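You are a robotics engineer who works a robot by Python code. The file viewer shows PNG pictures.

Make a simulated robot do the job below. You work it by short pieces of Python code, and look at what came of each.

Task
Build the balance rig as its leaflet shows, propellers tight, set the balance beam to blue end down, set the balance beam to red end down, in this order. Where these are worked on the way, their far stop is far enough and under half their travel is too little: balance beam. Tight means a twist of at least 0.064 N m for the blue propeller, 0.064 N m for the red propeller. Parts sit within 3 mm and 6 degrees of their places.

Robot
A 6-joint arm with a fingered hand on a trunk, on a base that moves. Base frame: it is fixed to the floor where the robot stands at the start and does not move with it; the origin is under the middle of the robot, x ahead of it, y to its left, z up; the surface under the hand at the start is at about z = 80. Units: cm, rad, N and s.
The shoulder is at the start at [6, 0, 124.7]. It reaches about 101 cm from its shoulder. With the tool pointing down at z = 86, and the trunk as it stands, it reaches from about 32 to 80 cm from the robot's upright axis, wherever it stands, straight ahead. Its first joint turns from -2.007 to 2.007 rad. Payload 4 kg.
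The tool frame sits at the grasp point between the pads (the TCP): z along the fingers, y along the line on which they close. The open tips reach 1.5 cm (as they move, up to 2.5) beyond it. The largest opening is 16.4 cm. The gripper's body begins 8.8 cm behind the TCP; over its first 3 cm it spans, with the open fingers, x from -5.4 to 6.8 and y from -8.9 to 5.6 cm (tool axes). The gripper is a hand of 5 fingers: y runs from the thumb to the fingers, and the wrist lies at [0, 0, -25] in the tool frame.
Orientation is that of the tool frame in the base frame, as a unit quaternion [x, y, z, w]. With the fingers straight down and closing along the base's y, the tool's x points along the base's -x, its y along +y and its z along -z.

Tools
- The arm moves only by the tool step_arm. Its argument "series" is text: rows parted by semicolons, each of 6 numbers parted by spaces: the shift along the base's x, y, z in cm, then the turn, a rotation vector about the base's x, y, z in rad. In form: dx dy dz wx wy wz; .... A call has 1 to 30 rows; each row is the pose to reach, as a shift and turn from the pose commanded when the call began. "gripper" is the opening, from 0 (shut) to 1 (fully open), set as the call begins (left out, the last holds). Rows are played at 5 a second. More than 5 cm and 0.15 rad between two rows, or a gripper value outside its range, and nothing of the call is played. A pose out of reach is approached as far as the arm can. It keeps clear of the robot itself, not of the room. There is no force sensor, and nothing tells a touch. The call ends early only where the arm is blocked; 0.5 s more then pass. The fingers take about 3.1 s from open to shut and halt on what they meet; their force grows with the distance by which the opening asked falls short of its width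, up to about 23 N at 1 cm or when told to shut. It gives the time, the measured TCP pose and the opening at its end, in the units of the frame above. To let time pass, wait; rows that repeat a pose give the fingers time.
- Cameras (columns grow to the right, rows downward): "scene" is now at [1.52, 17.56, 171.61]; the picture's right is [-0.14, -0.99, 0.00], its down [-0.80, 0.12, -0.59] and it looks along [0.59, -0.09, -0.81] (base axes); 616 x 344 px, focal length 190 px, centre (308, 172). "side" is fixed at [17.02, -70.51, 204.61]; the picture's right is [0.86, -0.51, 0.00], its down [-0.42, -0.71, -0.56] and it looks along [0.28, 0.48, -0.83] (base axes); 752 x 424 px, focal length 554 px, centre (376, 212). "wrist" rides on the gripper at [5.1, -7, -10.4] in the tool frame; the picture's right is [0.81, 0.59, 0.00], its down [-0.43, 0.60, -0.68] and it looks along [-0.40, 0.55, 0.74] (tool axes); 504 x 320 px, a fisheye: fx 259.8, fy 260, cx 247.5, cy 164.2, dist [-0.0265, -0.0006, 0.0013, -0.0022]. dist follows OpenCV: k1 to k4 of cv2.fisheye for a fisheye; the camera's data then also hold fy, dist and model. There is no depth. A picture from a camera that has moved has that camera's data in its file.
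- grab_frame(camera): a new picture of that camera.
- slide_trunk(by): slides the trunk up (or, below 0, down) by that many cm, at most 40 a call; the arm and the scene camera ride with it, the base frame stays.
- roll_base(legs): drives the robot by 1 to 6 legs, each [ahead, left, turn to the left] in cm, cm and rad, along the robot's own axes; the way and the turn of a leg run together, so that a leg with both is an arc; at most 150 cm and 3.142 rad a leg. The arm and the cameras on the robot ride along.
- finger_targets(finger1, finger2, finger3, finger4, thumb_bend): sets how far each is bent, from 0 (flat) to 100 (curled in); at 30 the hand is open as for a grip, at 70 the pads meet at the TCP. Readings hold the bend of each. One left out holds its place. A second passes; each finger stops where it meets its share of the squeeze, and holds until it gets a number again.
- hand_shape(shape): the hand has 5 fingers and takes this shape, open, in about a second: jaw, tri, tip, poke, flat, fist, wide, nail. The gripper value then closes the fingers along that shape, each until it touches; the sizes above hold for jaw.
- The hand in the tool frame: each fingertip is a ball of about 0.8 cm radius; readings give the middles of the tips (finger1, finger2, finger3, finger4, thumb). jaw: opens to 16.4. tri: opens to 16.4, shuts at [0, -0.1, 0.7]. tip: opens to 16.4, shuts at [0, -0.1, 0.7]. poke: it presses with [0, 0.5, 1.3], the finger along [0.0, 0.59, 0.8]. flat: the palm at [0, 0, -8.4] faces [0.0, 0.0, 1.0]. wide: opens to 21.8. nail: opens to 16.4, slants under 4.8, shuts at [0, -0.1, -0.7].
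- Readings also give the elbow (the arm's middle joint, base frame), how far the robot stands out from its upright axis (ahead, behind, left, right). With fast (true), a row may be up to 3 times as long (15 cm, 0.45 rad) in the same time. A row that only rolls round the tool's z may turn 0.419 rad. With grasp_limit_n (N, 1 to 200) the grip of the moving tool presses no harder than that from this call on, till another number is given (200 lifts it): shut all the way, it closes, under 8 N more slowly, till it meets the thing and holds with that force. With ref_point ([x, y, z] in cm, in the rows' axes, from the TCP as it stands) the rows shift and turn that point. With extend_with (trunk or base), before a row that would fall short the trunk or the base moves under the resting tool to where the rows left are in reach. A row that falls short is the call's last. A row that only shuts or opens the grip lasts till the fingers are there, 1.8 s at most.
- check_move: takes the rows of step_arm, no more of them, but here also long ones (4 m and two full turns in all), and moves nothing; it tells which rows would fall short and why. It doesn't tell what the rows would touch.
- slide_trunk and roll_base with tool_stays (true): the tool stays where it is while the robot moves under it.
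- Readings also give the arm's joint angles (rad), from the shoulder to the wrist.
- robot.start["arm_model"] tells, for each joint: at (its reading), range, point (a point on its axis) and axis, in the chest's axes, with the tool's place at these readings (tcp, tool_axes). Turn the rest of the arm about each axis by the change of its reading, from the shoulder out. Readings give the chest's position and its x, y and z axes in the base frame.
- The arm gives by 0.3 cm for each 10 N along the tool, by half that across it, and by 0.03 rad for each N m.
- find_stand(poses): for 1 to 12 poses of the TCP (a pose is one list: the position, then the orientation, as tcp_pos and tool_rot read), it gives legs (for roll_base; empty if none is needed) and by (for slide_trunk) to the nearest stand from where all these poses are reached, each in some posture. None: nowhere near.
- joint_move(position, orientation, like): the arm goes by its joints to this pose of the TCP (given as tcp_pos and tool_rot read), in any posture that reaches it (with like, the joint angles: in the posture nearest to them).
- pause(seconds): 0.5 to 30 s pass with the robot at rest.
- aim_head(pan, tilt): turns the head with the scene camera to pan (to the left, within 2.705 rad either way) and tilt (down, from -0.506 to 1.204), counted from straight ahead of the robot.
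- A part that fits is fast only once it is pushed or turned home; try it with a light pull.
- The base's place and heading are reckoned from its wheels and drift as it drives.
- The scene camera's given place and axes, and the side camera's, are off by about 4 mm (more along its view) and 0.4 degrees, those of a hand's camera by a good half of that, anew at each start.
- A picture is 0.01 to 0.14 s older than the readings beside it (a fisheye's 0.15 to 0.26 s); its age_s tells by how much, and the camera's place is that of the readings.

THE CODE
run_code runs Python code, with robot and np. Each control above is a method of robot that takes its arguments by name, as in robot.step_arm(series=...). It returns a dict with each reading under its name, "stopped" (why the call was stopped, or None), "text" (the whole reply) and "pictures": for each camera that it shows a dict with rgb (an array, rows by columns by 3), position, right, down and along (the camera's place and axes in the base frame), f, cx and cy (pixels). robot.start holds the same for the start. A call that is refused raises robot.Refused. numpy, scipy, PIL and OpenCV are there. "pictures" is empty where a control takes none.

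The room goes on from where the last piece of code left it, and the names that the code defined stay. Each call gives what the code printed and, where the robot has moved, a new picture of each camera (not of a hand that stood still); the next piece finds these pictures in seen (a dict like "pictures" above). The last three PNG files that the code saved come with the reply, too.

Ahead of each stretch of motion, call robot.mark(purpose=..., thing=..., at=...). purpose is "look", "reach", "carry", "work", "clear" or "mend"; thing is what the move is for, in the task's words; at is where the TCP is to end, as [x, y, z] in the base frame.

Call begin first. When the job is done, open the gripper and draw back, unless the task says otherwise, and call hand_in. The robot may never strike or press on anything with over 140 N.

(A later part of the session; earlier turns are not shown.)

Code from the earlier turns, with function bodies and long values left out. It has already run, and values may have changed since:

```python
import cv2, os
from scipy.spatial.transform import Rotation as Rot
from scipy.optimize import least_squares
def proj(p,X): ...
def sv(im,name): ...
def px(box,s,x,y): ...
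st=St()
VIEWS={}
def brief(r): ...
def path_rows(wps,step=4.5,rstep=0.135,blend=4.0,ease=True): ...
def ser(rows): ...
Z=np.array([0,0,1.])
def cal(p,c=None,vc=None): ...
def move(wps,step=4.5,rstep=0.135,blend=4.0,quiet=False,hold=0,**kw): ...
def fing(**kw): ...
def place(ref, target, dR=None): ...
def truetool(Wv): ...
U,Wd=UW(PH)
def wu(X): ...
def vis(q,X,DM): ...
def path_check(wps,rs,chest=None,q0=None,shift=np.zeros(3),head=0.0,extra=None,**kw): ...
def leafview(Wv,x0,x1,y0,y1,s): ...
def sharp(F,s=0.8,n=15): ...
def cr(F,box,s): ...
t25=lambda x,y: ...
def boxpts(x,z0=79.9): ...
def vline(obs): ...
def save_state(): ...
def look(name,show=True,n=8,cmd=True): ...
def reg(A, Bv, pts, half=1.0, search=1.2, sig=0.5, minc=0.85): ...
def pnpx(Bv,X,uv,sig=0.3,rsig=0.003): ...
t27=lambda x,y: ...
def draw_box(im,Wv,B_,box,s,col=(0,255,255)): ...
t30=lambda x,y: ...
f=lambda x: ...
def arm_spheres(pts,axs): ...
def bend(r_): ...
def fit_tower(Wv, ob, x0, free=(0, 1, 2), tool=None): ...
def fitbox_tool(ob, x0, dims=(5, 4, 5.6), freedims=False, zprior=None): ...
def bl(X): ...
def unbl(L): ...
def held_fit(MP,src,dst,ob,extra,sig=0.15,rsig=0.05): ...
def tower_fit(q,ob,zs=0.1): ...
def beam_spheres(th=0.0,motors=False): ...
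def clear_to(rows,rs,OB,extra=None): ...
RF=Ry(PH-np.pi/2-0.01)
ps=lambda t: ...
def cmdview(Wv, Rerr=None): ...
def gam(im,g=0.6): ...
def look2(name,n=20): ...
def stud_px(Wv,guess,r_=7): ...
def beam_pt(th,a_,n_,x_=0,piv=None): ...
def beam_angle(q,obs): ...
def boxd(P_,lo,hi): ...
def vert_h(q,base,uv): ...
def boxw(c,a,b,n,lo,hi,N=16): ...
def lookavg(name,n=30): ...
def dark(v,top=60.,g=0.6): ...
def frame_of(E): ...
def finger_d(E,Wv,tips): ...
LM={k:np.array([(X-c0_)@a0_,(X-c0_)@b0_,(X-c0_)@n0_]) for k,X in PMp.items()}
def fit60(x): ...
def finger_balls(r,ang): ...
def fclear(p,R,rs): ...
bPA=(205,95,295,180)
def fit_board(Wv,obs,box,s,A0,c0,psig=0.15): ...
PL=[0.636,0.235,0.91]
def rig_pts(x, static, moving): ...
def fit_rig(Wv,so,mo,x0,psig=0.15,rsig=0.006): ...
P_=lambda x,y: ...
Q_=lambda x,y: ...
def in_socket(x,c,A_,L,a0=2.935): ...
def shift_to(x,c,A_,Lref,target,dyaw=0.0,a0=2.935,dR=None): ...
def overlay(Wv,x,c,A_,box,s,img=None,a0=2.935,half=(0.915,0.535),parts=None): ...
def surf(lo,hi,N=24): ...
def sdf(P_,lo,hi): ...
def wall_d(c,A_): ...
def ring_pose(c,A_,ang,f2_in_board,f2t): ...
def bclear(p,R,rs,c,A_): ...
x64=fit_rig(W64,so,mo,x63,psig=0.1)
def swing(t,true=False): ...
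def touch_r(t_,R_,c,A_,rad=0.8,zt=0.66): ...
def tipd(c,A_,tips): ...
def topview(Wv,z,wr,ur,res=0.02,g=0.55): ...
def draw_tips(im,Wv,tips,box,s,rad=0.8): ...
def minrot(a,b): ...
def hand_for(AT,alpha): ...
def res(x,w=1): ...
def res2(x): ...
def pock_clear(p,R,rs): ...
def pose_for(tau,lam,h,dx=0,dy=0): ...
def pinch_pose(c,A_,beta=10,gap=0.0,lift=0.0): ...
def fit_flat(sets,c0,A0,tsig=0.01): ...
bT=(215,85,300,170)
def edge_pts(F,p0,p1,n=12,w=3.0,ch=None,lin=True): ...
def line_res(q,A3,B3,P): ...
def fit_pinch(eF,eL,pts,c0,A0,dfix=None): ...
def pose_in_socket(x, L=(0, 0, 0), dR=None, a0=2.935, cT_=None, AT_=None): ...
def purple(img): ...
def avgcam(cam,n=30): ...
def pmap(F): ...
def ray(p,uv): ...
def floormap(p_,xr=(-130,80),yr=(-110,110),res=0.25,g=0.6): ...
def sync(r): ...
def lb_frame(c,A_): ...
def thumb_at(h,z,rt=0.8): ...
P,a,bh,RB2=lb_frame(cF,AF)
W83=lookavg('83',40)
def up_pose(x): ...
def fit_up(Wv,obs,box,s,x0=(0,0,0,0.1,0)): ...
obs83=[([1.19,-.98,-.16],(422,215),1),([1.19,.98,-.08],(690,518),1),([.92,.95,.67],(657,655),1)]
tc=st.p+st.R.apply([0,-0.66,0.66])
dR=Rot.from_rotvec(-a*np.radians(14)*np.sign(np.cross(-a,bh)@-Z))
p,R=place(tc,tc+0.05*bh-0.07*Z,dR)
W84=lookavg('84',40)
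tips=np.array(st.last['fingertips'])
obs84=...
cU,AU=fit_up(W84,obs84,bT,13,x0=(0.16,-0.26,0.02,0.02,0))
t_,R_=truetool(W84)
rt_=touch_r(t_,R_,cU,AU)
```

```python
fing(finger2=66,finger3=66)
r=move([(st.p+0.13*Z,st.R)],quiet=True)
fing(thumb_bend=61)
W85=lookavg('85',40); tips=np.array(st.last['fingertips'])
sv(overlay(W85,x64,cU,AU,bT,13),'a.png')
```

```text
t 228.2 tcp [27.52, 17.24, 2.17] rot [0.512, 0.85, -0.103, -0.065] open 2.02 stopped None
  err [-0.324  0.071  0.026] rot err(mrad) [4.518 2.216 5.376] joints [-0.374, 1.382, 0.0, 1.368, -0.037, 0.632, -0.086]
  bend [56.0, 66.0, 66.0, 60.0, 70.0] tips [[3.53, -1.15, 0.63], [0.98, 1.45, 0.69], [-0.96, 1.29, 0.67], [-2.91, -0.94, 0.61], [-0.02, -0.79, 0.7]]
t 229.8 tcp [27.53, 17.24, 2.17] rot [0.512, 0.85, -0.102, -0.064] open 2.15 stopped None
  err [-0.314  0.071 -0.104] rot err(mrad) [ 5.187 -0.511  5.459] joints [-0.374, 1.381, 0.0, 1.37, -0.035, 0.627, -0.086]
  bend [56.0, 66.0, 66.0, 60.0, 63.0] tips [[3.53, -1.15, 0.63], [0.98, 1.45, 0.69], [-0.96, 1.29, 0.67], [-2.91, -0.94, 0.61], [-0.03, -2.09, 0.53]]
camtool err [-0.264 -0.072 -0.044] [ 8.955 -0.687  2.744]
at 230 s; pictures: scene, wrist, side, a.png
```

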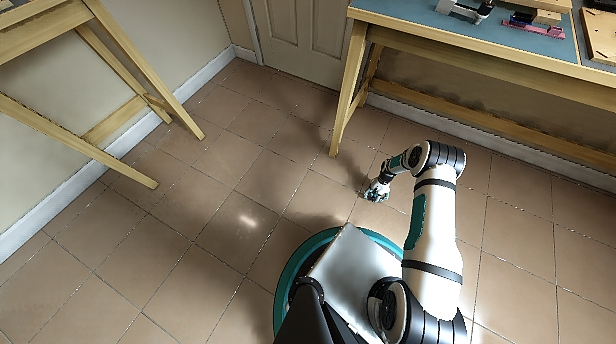

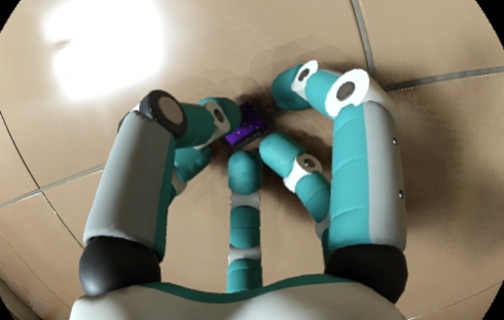

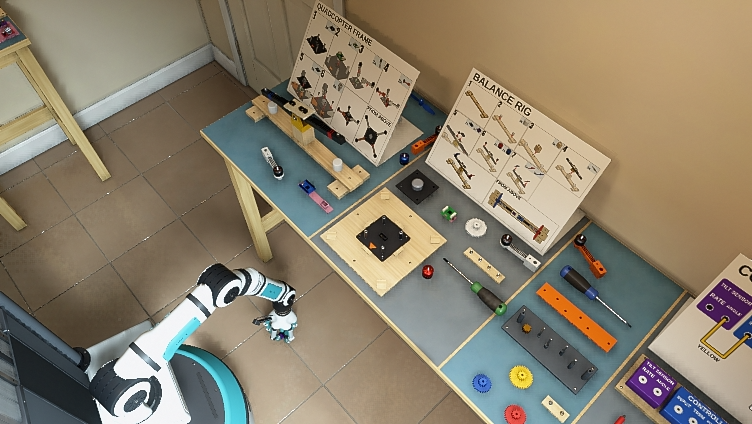

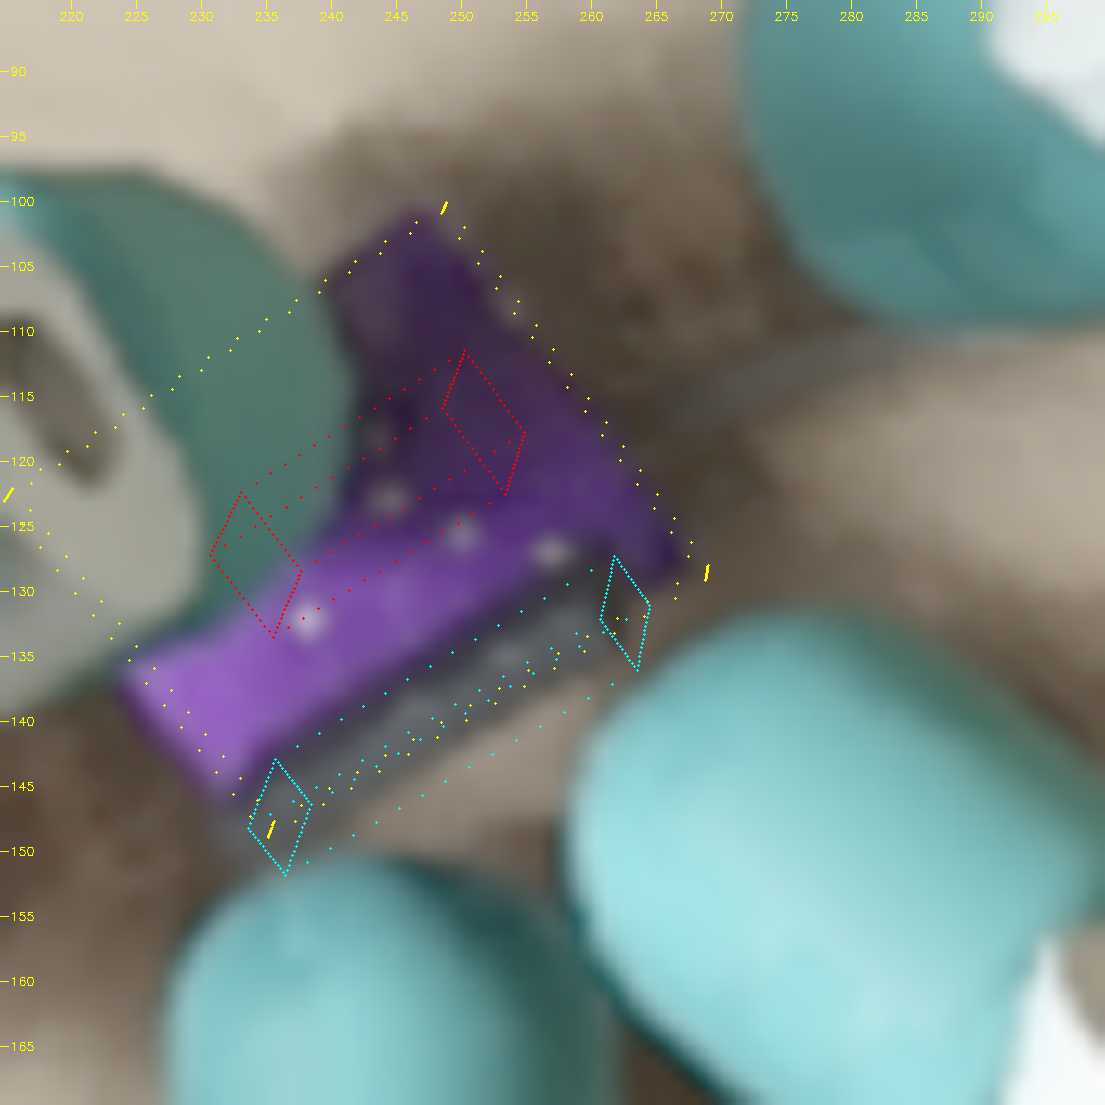

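```python
obs85=[([1.19,-.98,-.16],(422,197),0.7),([1.19,.98,-.08],(690,575),1),(LM['d2'],(390,499),1),(LM['d3'],(461,534),1),(LM['d9'],(551,551),1),(LM['d4'],(306,620),1),([-.92,.95,.67],(250,880),0.4)]
cU,AU=fit_up(W85,obs85,bT,13,x0=(0.1,-0.2,0.02,0.02,0)); print(cU,AU.round(3))
def ring_at(c,A_,y=0.45,z=0.27,x=0.0):
    R=Rot.from_matrix(np.array([A_[0],A_[1],-A_[2]]).T); return c+np.array([x,y,z])@A_-R.apply([0,0,0.66]),R
Aup=np.array([AU[0],np.cross(AU[0],Z),Z]); cU[2]=0.91+0.0
p,R=ring_at(cU,Aup,0.5,0.28)
rows=path_rows([(p,R)],step=0.25,rstep=0.05); print([bclear(a_,b_,[3.7,1.7,1.62,3.05,2.7],cU,Aup).tolist() for a_,b_ in rows])
robot.mark(purpose='mend',thing='purple board',at=[float(v) for v in p])
r=move([(p,R)],step=0.25,rstep=0.05,hold=2)
W86=lookavg('86',40); tips=np.array(st.last['fingertips'])
sv(draw_tips(overlay(W86,x64,cU,Aup,bPA,13),W86,tips,bPA,13),'a.png')
```

```text
up [ 0.144 -0.173  0.03  -0.094 -0.007] lean -5.4 [ 0.6 -0.4  0.3 -0.4 -0.2  0.1 -0.3  0.8 -0.3  0.2  0.1 -0.   0.4 -0.4
 -0. ]
[27.015 16.889  0.974] [[-0.488  0.873  0.   ]
 [ 0.869  0.486  0.093]
 [-0.082 -0.046  0.996]]
[[1.55, 0.25, 0.15, 1.17, 0.74], [1.52, 0.21, 0.12, 1.09, 0.62], [1.5, 0.18, 0.09, 1.02, 0.52], [1.49, 0.14, 0.06, 0.96, 0.45], [1.49, 0.1, 0.03, 0.91, 0.41], [1.5, 0.08, 0.01, 0.88, 0.4]]
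t 231.7 tcp [27.11, 17.14, 1.7] rot [0.502, 0.865, 0.002, -0.002] open 2.32 stopped None
  err [-0.342  0.007 -0.15 ] rot err(mrad) [5.473 1.428 8.82 ] joints [-0.361, 1.299, 0.0, 1.613, 0.03, 0.227, -0.192]
  bend [56.0, 66.0, 66.0, 60.0, 61.0] tips [[3.53, -1.15, 0.63], [0.98, 1.45, 0.69], [-0.96, 1.29, 0.67], [-2.91, -0.94, 0.61], [0.01, -2.69, 0.69]]
camtool err [-0.275  0.025 -0.082] [ 6.133  0.666 11.433]
at 232 s; pictures: scene, wrist, side, a.png
```

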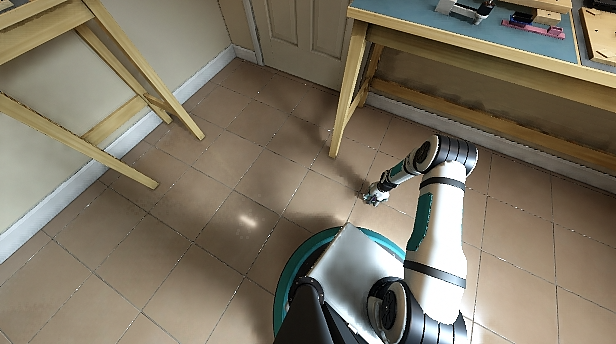

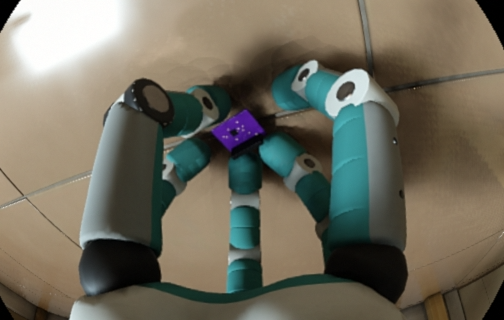

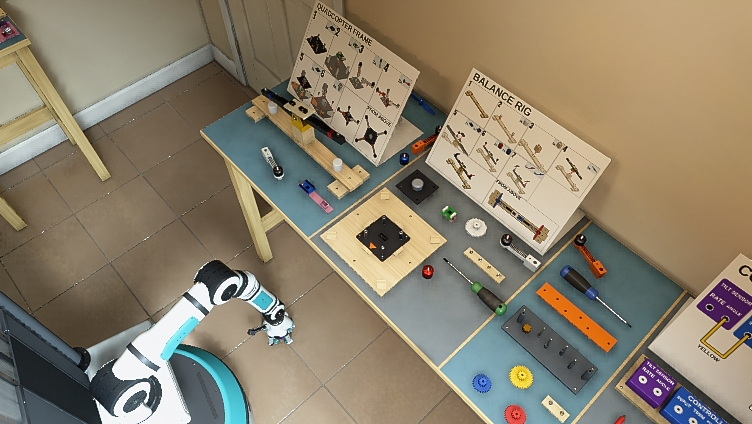

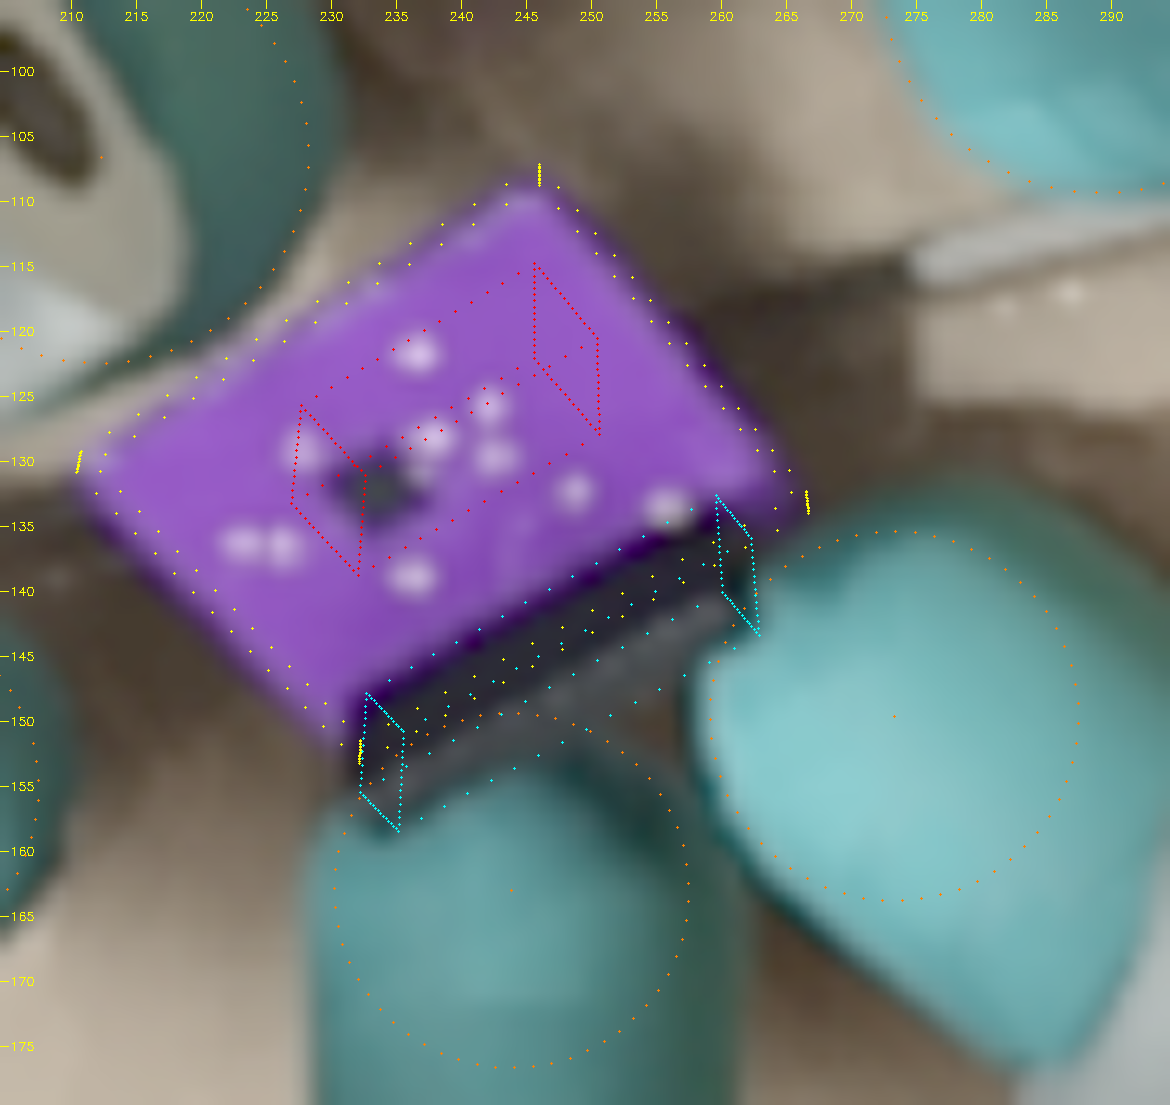

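```python
o86=[(LM['chip'],(377,490),1),(LM['d1'],(418,353),1),(LM['d6'],(488,406),1),(LM['d2'],(496,456),1),(LM['d3'],(575,491),1),(LM['d9'],(667,509),1),(LM['d5'],(300,452),0.7),(LM['d4'],(412,576),1),(LM['d7'],(244,543),1),(LM['d8'],(284,546),1),(LM['fr'],(70,476),0.6),(LM['fl'],(538,188),0.6),([-.92,.95,.67],(392,836),0.7),([.92,.95,.67],(757,632),0.7)]
c6,A6=fit_board(W86,o86,bPA,13,Aup,cU,psig=1.0); print(c6-cU,(A6@Aup.T).round(3))
cU,AU=fit_up(W86,o86,bPA,13,x0=(0.1,-0.2,0.02,0.01,0))
finger_d(np.array([cU,cU+AU[2],cU+AU[0]]),W86,tips)
t_,R_=truetool(W86); rt_=touch_r(t_,R_,cU,AU); print([round(bend(x),1) for x in rt_])
fing(finger1=63,finger4=63,thumb_bend=62)
W87=lookavg('87',30); tips=np.array(VIEWS['87']['r']['fingertips']); print(tips)
sv(draw_tips(overlay(W87,x64,cU,AU,bPA,13),W87,tips,bPA,13),'a.png')
```

```text
board [-0.101  0.014  0.126  0.017 -0.001  0.003] [-0.  -0.2 -0.4 -0.   0.1  0.2  0.1  0.4 -0.4  0.5 -0.2 -0.5  0.3 -0.5
  0.1 -0.5 -0.2  0.5  0.2  0.3 -0.  -0.5  0.1 -0.3  0.2 -0.2  0.1  0.3]
[-0.101  0.014  0.126] [[ 1.    -0.003  0.014]
 [ 0.002  1.     0.009]
 [-0.014 -0.009  1.   ]]
up [ 0.175 -0.296  0.028 -0.014  0.013] lean -0.8 [ 0.  -0.1 -0.3 -0.1  0.1  0.2  0.1  0.4 -0.4  0.5 -0.3 -0.5  0.4 -0.4
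  0.1 -0.4 -0.2  0.6  0.2  0.4  0.  -0.5  0.2 -0.3  0.2 -0.2  0.1  0.2
  0.1]
f1 [ 3.48 -0.64  0.27] pcb 2.31 hdr 2.89 plug 2.86
f2 [0.97 1.99 0.16] pcb 1.02 hdr 1.04 plug 1.72
f3 [-0.97  1.86  0.17] pcb 0.89 hdr 0.91 plug 1.59
f4 [-2.95 -0.35  0.25] pcb 1.78 hdr 2.28 plug 2.32
th [-0.06 -2.14  0.2 ] pcb 1.17 hdr 2.82 plug 1.84
2.1 [ 1.96 -0.12  0.22]
1.5 [0.87 1.75 0.19]
1.47 [-0.88  1.75  0.18]
2.02 [-1.96 -0.04  0.2 ]
2.3 [-0.06 -1.75  0.23]
[63.6, 66.7, 66.8, 64.1, 62.5]
t 232.9 tcp [27.1, 17.15, 1.69] rot [0.502, 0.865, 0.002, -0.002] open 1.51 stopped None
  err [-0.352  0.017 -0.16 ] rot err(mrad) [5.473 1.428 8.82 ] joints [-0.361, 1.299, 0.0, 1.613, 0.03, 0.227, -0.192]
  bend [61.0, 66.0, 66.0, 63.0, 62.0] tips [[2.45, -0.74, 0.76], [0.98, 1.45, 0.69], [-0.96, 1.29, 0.67], [-2.21, -0.67, 0.69], [0.08, -2.54, 0.66]]
camtool err [-0.28   0.032 -0.087] [ 5.956  1.207 11.229]
[[ 2.45 -0.74  0.76]
 [ 0.98  1.45  0.69]
 [-0.96  1.29  0.67]
 [-2.21 -0.67  0.69]
 [ 0.08 -2.54  0.66]]
at 233 s; pictures: scene, wrist, side, a.png
```

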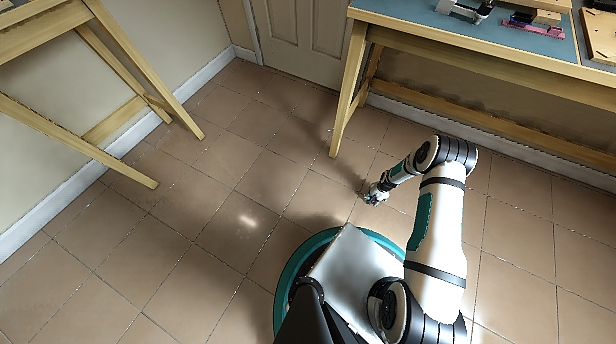

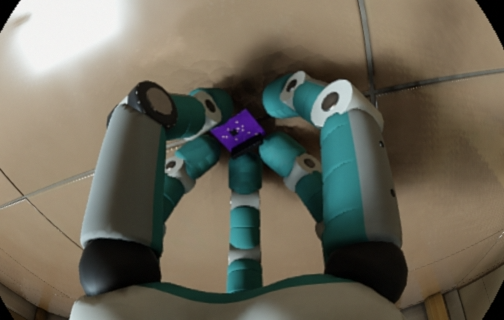

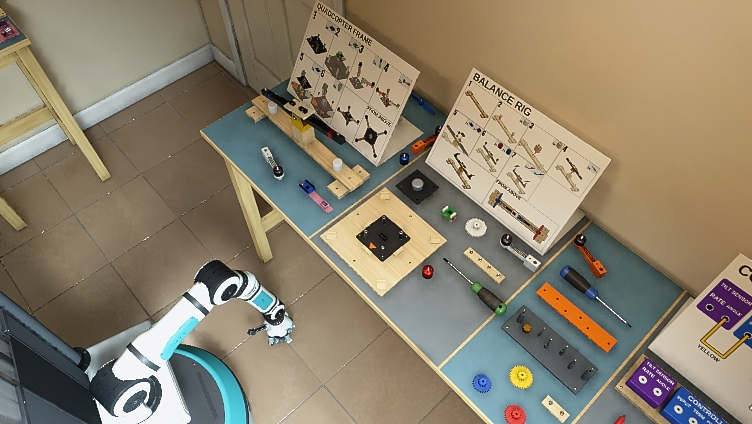

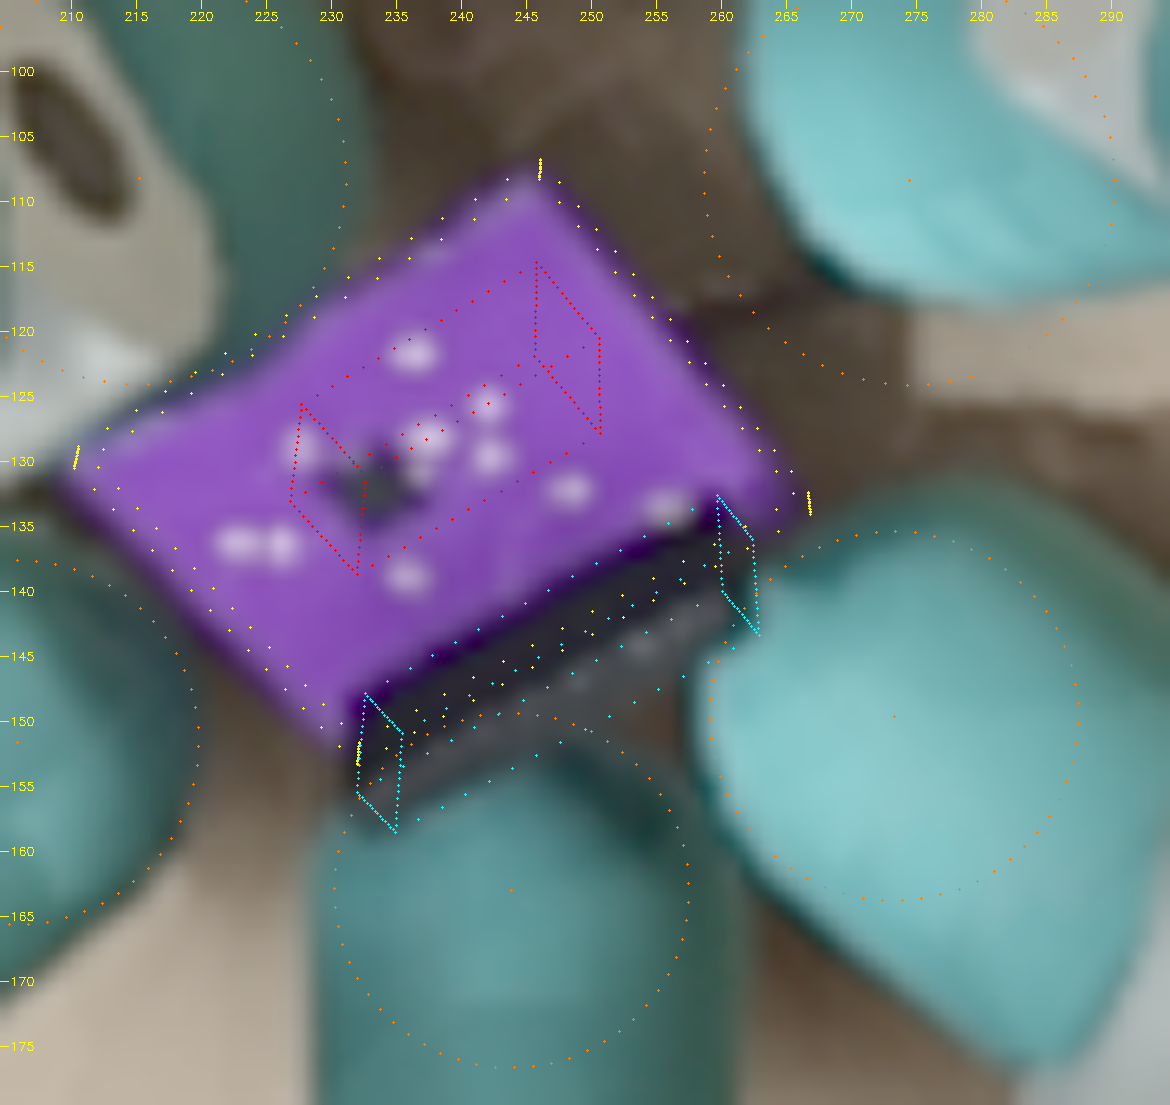

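```python
fing(finger1=66,finger2=68,finger3=68,finger4=66,thumb_bend=65)
W88=lookavg('88',30); tips=np.array(VIEWS['88']['r']['fingertips'])
sv(draw_tips(overlay(W88,x64,cU,AU,bPA,13),W88,tips,bPA,13),'a.png')
```

```text
t 234.0 tcp [27.08, 17.14, 1.74] rot [0.502, 0.865, 0.002, -0.002] open 0.79 stopped None
  err [-0.372  0.007 -0.11 ] rot err(mrad) [5.473 1.428 8.82 ] joints [-0.361, 1.299, 0.0, 1.613, 0.03, 0.229, -0.19]
  bend [64.0, 66.0, 66.0, 64.0, 65.0] tips [[1.89, -0.66, 0.77], [0.82, 1.23, 0.86], [-0.79, 1.16, 0.84], [-1.76, -0.52, 0.8], [0.04, -1.92, 0.7]]
camtool err [-0.305  0.027 -0.041] [ 5.639  1.69  11.112]
at 234 s; pictures: scene, wrist, side, a.png
```

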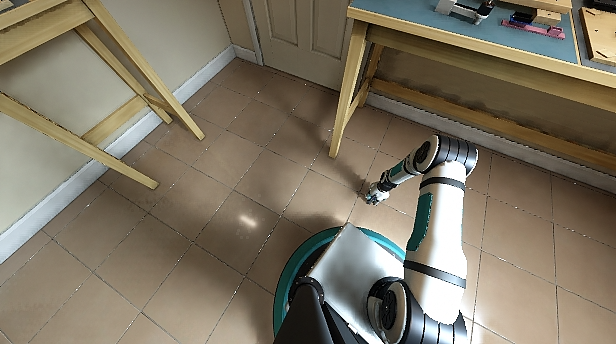

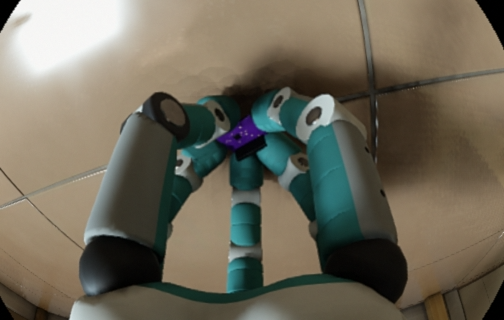

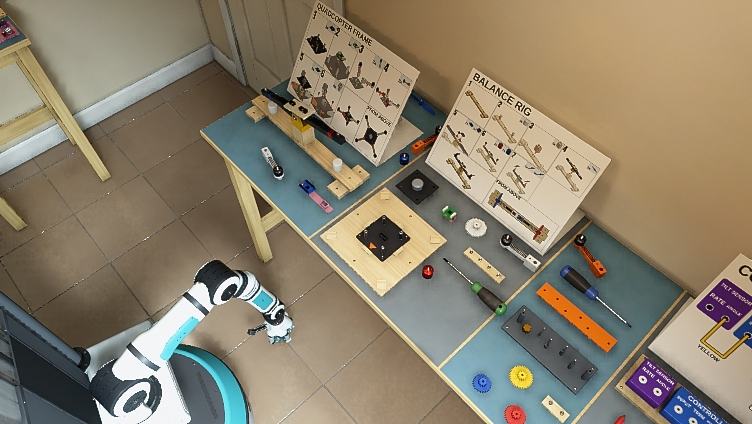

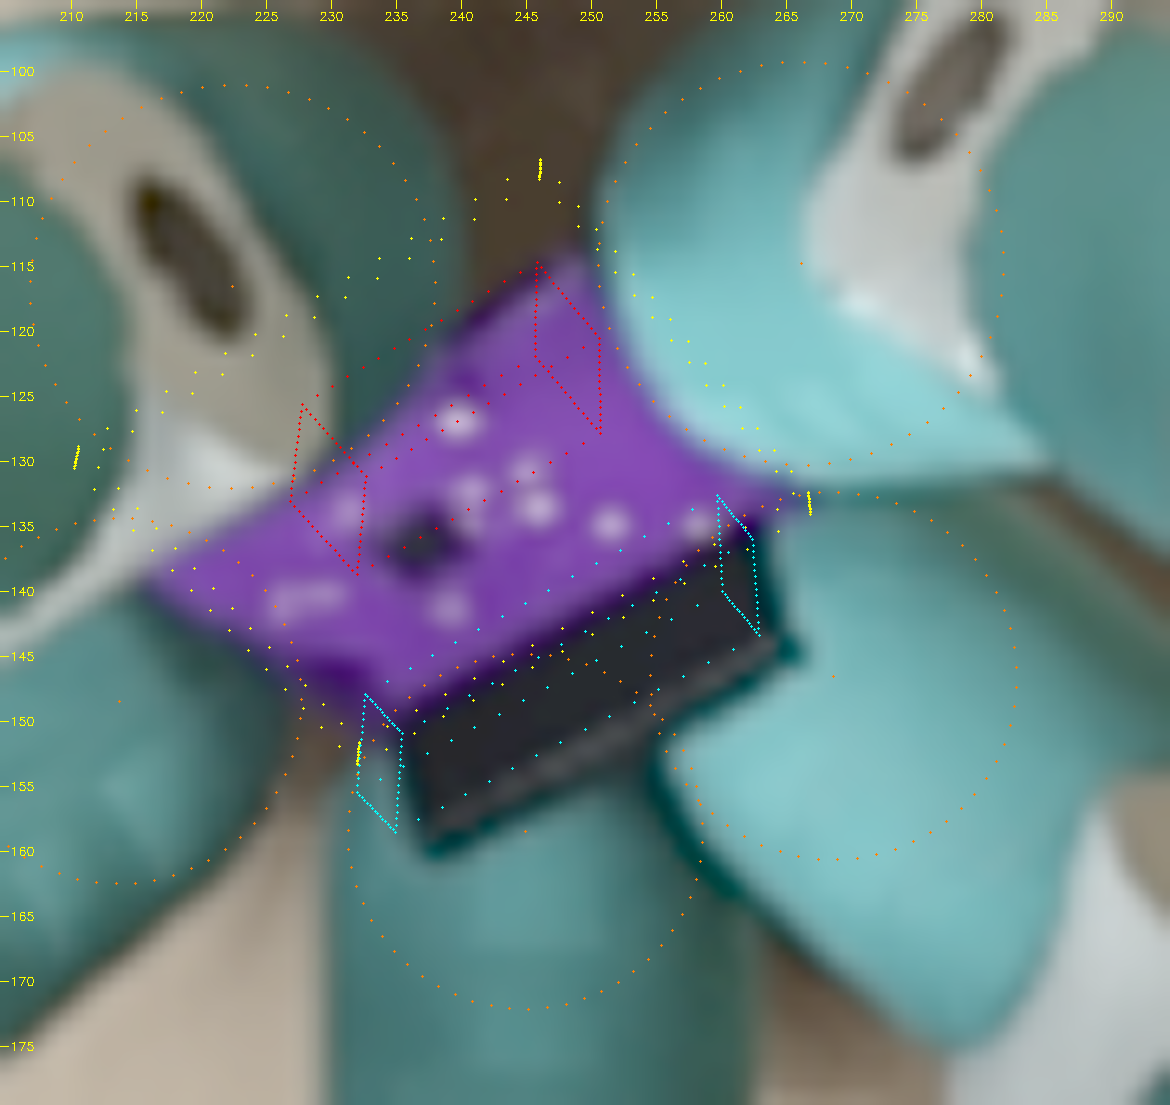

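```python
o88=[(LM['chip'],(423,545),1),(LM['d1'],(457,421),1),(LM['d6'],(530,470),0.8),(LM['d2'],(538,508),1),(LM['d3'],(610,524),1),(LM['d9'],(698,524),1),(LM['d5'],(349,511),0.7),(LM['d4'],(449,609),1),(LM['d7'],(284,603),0.7),(LM['d8'],(325,593),0.7),([1.19,-.98,-.16],(568,243),0.6),([-.92,.85,.67],(432,858),0.7),([.92,.95,.67],(800,655),0.7),(LM['hdrb'],(410,720),0.6)]
c8,A8=fit_board(W88,o88,bPA,13,Aup,cU,psig=0.5); print((c8-cU)@Aup.T,(A8@Aup.T).round(3))
cV,AV=fit_up(W88,o88,bPA,13,x0=(0.1,-0.2,0.02,0.2,0))
finger_d(np.array([c8,c8+A8[2],c8+A8[0]]),W88,tips); finger_d(np.array([cV,cV+AV[2],cV+AV[0]]),W88,tips)
sv(overlay(W88,x64,cV,AV,bPA,13),'a.png')
```

```text
board [ 0.293  0.128 -0.053 -0.118  0.171  0.004] [-0.4 -0.2 -0.1  0.1 -0.  -0.4 -0.1 -0.1 -0.3  0.6 -0.1  0.2  0.  -0.
  0.3 -0.1  0.   0.2  0.2  0.6  0.3 -0.4  0.6 -0.6  0.5  0.3 -0.2 -0.3]
[-0.032  0.318 -0.053] [[ 1.    -0.006 -0.019]
 [ 0.002  0.979 -0.205]
 [ 0.02   0.205  0.979]]
up [ 0.171 -0.218  0.039  0.21  -0.011] lean 12.1 [-0.4 -0.3 -0.2  0.2 -0.1 -0.4 -0.1 -0.  -0.3  0.6 -0.   0.2 -0.  -0.
  0.3 -0.2 -0.   0.2  0.2  0.5  0.3 -0.3  0.6 -0.6  0.5  0.5 -0.1 -0.4
 -0.1]
f1 [ 1.88 -0.47  0.1 ] pcb 0.7 hdr 1.5 plug 1.25
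f2 [0.83 1.41 0.38] pcb 0.57 hdr 0.46 plug 1.22
f3 [-0.78  1.35  0.35] pcb 0.51 hdr 0.4 plug 1.15
f4 [-1.76 -0.29  0.02] pcb 0.57 hdr 1.29 plug 1.11
th [ 0.03 -1.7  -0.13] pcb 0.72 hdr 2.38 plug 1.37
f1 [ 1.86 -0.41  0.02] pcb 0.67 hdr 1.44 plug 1.21
f2 [0.8  1.46 0.33] pcb 0.58 hdr 0.51 plug 1.23
f3 [-0.81  1.39  0.32] pcb 0.52 hdr 0.44 plug 1.17
f4 [-1.79 -0.26  0.  ] pcb 0.6 hdr 1.28 plug 1.13
th [ 0.01 -1.65 -0.18] pcb 0.68 hdr 2.34 plug 1.32
at 234 s; pictures: a.png
```

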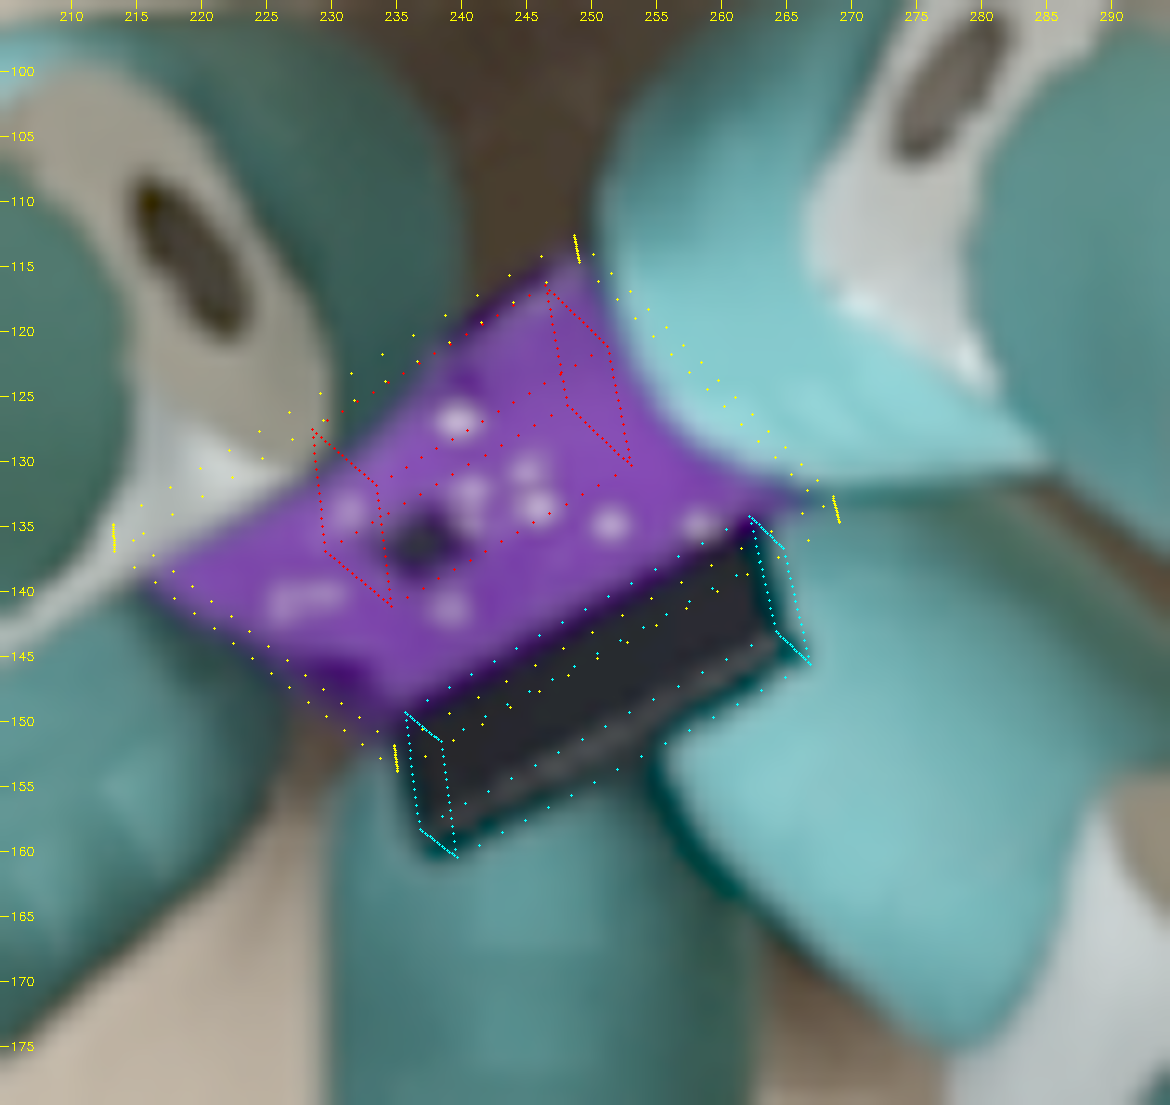

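```python
t_,R_=truetool(W88); cT=R_.inv().apply((cV+c8)/2-t_); AT=R_.inv().apply(AV); print(cT,AT.round(3))
robot.mark(purpose='mend',thing='purple board',at=[float(v) for v in st.p+1.0*Z])
r=move([(st.p+1.0*Z,st.R)],step=0.6,hold=1)
W89=lookavg('89',30)
r=robot.pause(seconds=2.0); st.last=r; brief(r)
W90=lookavg('90',30)
bW=(212,108,275,165); ims=[]
for Wv in (W88,W89,W90):
    t_,R_=truetool(Wv); ims.append(overlay(Wv,x64,t_+R_.apply(cT),R_.apply(AT),bW,9))
sv(np.hstack(ims),'a.png')
```

```text
[ 0.013 -0.248  0.896] [[ 1.     0.002  0.006]
 [-0.003  0.978  0.21 ]
 [ 0.005  0.21  -0.978]]
t 234.8 tcp [27.14, 17.25, 2.85] rot [0.502, 0.865, 0.002, -0.002] open 0.75 stopped None
  err [-0.312  0.117  0.   ] rot err(mrad) [5.473 1.428 8.82 ] joints [-0.361, 1.272, 0.0, 1.635, 0.03, 0.23, -0.19]
  bend [64.0, 66.0, 66.0, 64.0, 65.0] tips [[1.84, -0.59, 0.79], [0.82, 1.23, 0.86], [-0.79, 1.16, 0.84], [-1.85, -0.57, 0.86], [0.04, -1.92, 0.7]]
camtool err [-0.225  0.05   0.07 ] [7.098 1.496 9.704]
t 236.8 tcp [27.13, 17.25, 2.83] rot [0.502, 0.865, 0.002, -0.002] open 0.75 stopped None
  err [-0.322  0.117 -0.02 ] rot err(mrad) [5.473 1.428 8.82 ] joints [-0.361, 1.272, 0.0, 1.635, 0.03, 0.232, -0.19]
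  bend [64.0, 66.0, 66.0, 64.0, 65.0] tips [[1.84, -0.59, 0.79], [0.82, 1.23, 0.86], [-0.79, 1.16, 0.84], [-1.85, -0.57, 0.86], [0.04, -1.92, 0.7]]
camtool err [-0.23   0.048  0.056] [6.903 1.972 9.703]
at 237 s; pictures: scene, wrist, side, a.png
```

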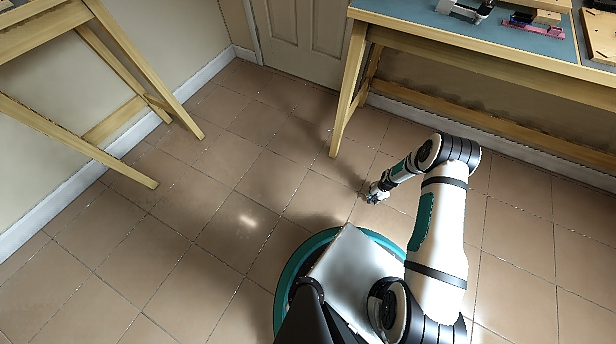

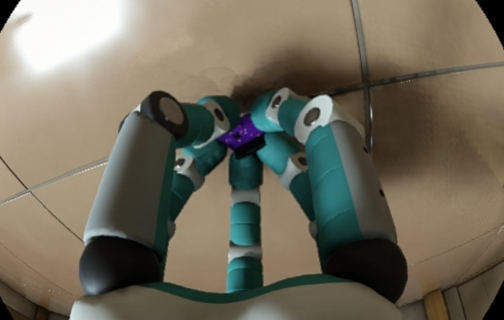

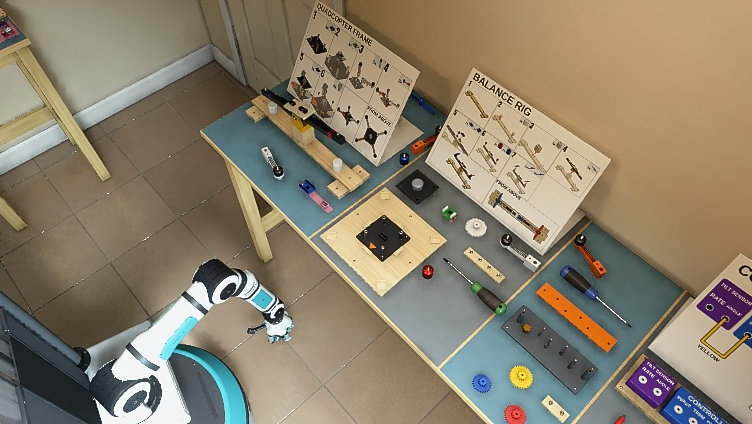

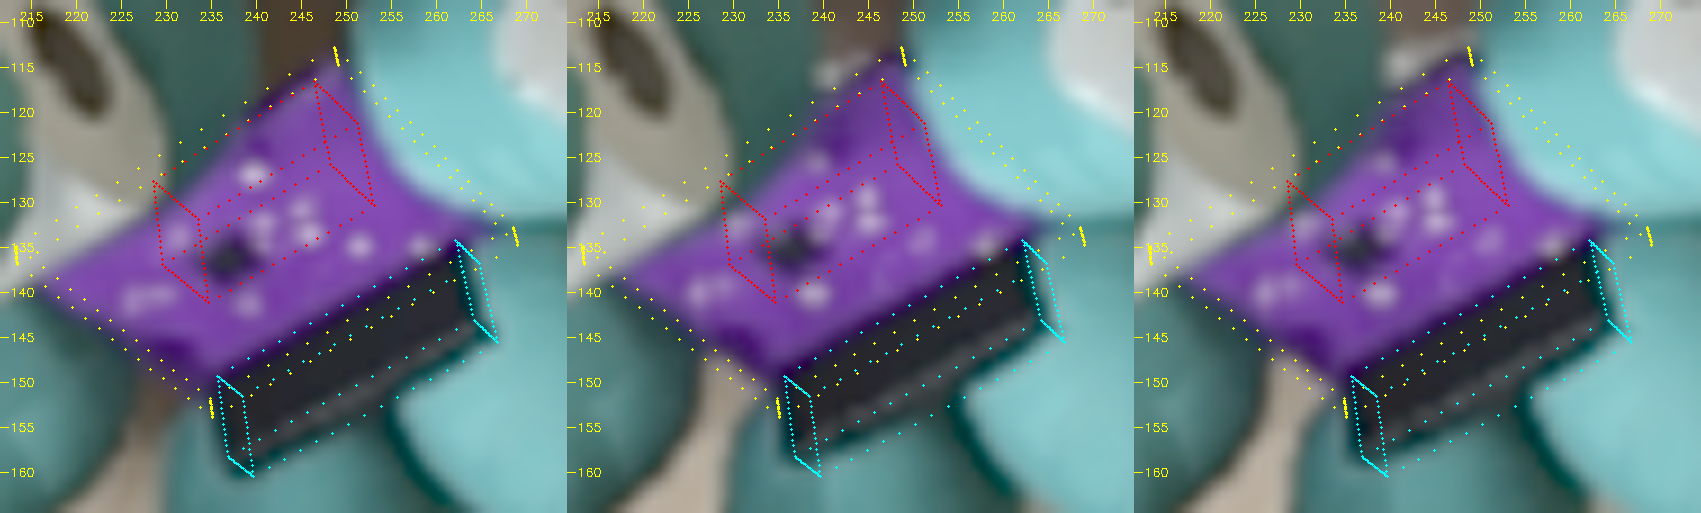

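```python
p=np.array([21.5,21.5,36.5]); R=Rot.from_rotvec(U*0)*RF
print(robot.check_move(series=ser(path_rows([(p,R)])))['text'][:120])
robot.mark(purpose='mend',thing='purple board',at=[45.5,21.5,101.5])
r=move([(st.p+[0,0,5],None),(p,R)],step=4.0,quiet=True)
r=robot.slide_trunk(by=40); sync(r)
r=robot.slide_trunk(by=25); sync(r)
W91=lookavg('91',20); t_,R_=truetool(W91); sv(overlay(W91,x64,t_+R_.apply(cT),R_.apply(AT),bW,12),'a.png'); brief(r)
```

```text
every row is in reach
fingertips at the last pose, as now bent (base frame): [[20.2, 23.3, 35.6], [22.1, 22.6, 35.6], [2
shift [ 0.15  0.07 39.97] turn [-0.002  0.001 -0.   ] [-24.1, -0.0, -0.004] [-23.88, 0.48, 99.5] None
shift [-0.15  0.07 25.23] turn [0. 0. 0.] [-24.1, -0.0, -0.004] [-23.86, 0.48, 124.67] None
camtool err [-0.168  0.065 -0.379] [ 2.596 -0.011  6.641]
t 248.1 tcp [21.11, 21.72, 101.53] rot [0.63, 0.777, 0.0, 0.0] open 0.74 stopped None
  err [-0.39  0.08 -0.17] rot err(mrad) [0.  0.  7.2] joints [-0.503, 0.377, 0.0, 2.108, 0.002, 0.654, 0.288]
  bend [64.0, 66.0, 66.0, 64.0, 65.0] tips [[1.84, -0.59, 0.79], [0.82, 1.23, 0.86], [-0.79, 1.16, 0.84], [-1.85, -0.57, 0.86], [0.04, -1.92, 0.7]]
at 248 s; pictures: scene, wrist, side, a.png
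```

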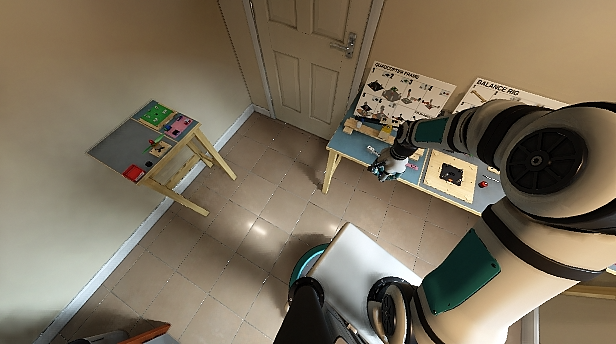

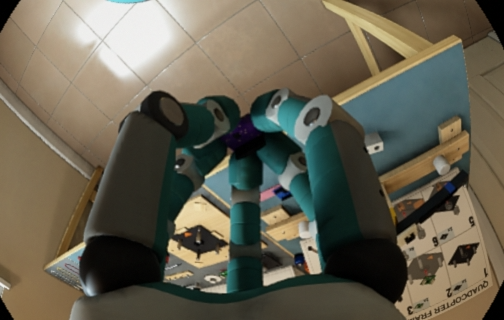

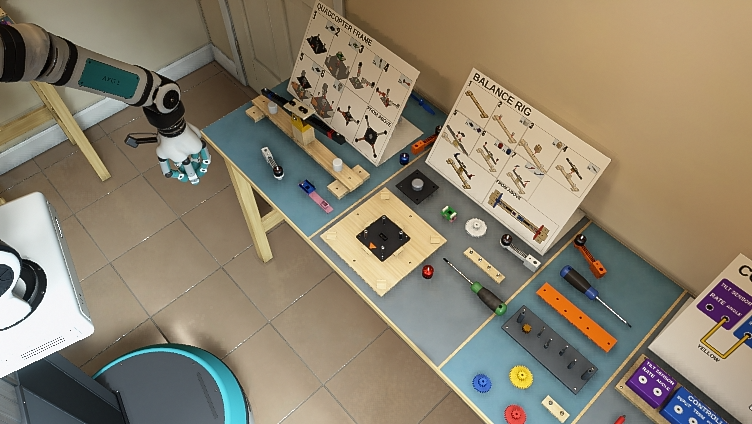

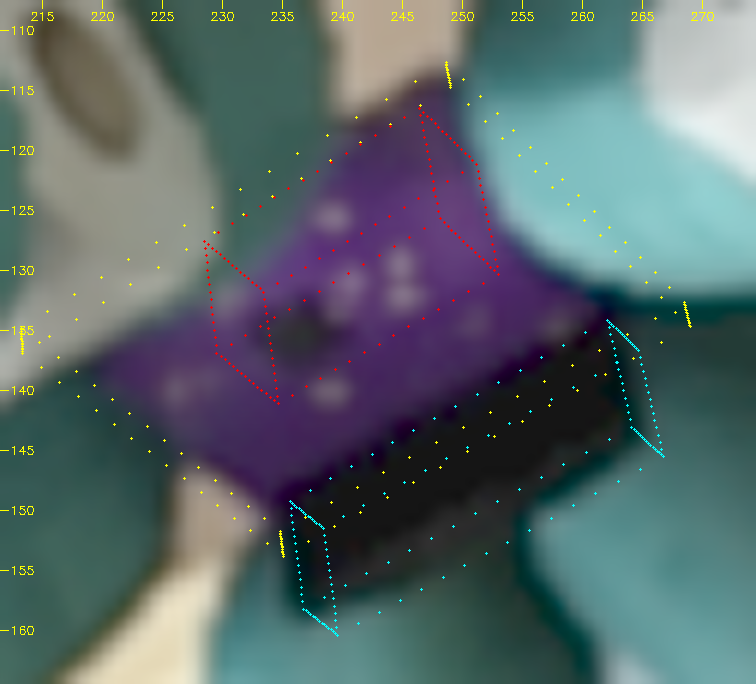

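```python
st.p[2]-=0.28
r=robot.roll_base(legs=[[24,0,0]]); sync(r); brief(r)
o91=[(LM['chip'],(298,331),1),(LM['d1'],(331,217),1),(LM['d6'],(400,265),0.8),(LM['d2'],(403,297),1),(LM['d3'],(474,319),0.7),(LM['d9'],(556,327),0.8),(LM['d4'],(329,391),1),(LM['d7'],(176,391),0.7),([1.19,-.98,-.16],(434,66),0.8),([-.92,.85,.67],(312,612),0.7),([.92,.95,.67],(652,430),0.7)]
t_,R_=truetool(W91); c9,A9=fit_board(W91,o91,bW,12,R_.apply(AT),t_+R_.apply(cT),psig=0.08)
cT=R_.inv().apply(c9-t_); AT=R_.inv().apply(A9); print(cT,AT.round(3))
p,R=pose_in_socket(x64,(0,0,3.0))
wps=[(p+[-3,-2,1.5],R),(p,R)]
rs=[1.9,1.5,1.5,1.9,1.9]
print(clear_to(path_rows(wps),rs,beam_spheres(-0.165))); path_check(wps,rs)
robot.mark(purpose='carry',thing='purple board',at=[float(v) for v in p])
r=move(wps,step=3.5,rstep=0.1,hold=2)
W92=lookavg('92',60); t_,R_=truetool(W92)
bV=(205,55,295,165)
sv(overlay(W92,x64,t_+R_.apply(cT),R_.apply(AT),bV,11),'a.png')
sv(cv2.resize(gam(W92['rgb'],0.5),None,fx=2.5,fy=2.5,interpolation=cv2.INTER_CUBIC),'b.png')
```

```text
shift [24.07 -0.39 -0.08] turn [ 0.     0.    -0.001] [0.12, -0.02, -0.003] [0.45, 0.39, 124.75] None
t 250.1 tcp [45.18, 21.33, 101.45] rot [0.63, 0.776, 0.0, 0.0] open 0.74 stopped None
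  err [-0.39  0.08  0.11] rot err(mrad) [0.   0.   5.94] joints [-0.503, 0.37, 0.0, 2.114, 0.0, 0.654, 0.29]
  bend [64.0, 66.0, 66.0, 64.0, 65.0] tips [[1.84, -0.59, 0.79], [0.82, 1.23, 0.86], [-0.79, 1.16, 0.84], [-1.85, -0.57, 0.86], [0.04, -1.92, 0.7]]
board [-0.034 -0.012 -0.062  0.025  0.002  0.004] [-0.1 -0.  -0.2  0.5 -0.1 -0.2  0.2  0.3 -0.2  0.3 -0.1 -0.5  0.  -0.
 -0.1 -0.1  0.3 -0.9  0.4 -0.1  0.2  1. ]
[ 0.008 -0.284  0.958] [[ 1.    -0.002 -0.019]
 [ 0.006  0.978  0.207]
 [-0.018  0.207 -0.978]]
[8.5 6.4 5.4 4.8 3.8 2.9]
6 rows; ik ok True hand {'wall': 35.7, 'table': 17.6, 'quad': 15.3, 'rig': 39.2} arm {'wall': 39.7, 'table': 39.1, 'quad': 28.9, 'rig': 49.5} 
  q end [-0.768  0.719  0.     1.619 -0.389  0.758  0.817] qmin [-0.773  0.408  0.     1.619 -0.396  0.648  0.375] qmax [-0.537  0.719  0.     2.069 -0.054  0.758  0.831]
t 252.8 tcp [53.58, 37.43, 99.52] rot [0.613, 0.778, 0.025, 0.134] open 0.74 stopped None
  err [-0.447  0.076  0.01 ] rot err(mrad) [3.456 2.425 7.291] joints [-0.775, 0.705, 0.0, 1.63, -0.384, 0.752, 0.806]
  bend [64.0, 66.0, 66.0, 64.0, 65.0] tips [[1.84, -0.59, 0.79], [0.88, 1.22, 0.86], [-0.79, 1.16, 0.84], [-1.85, -0.57, 0.86], [0.04, -1.92, 0.7]]
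camtool err [-0.502 -0.004  0.192] [3.643 3.59  8.609]
at 253 s; pictures: scene, wrist, side, a.png, b.png
```

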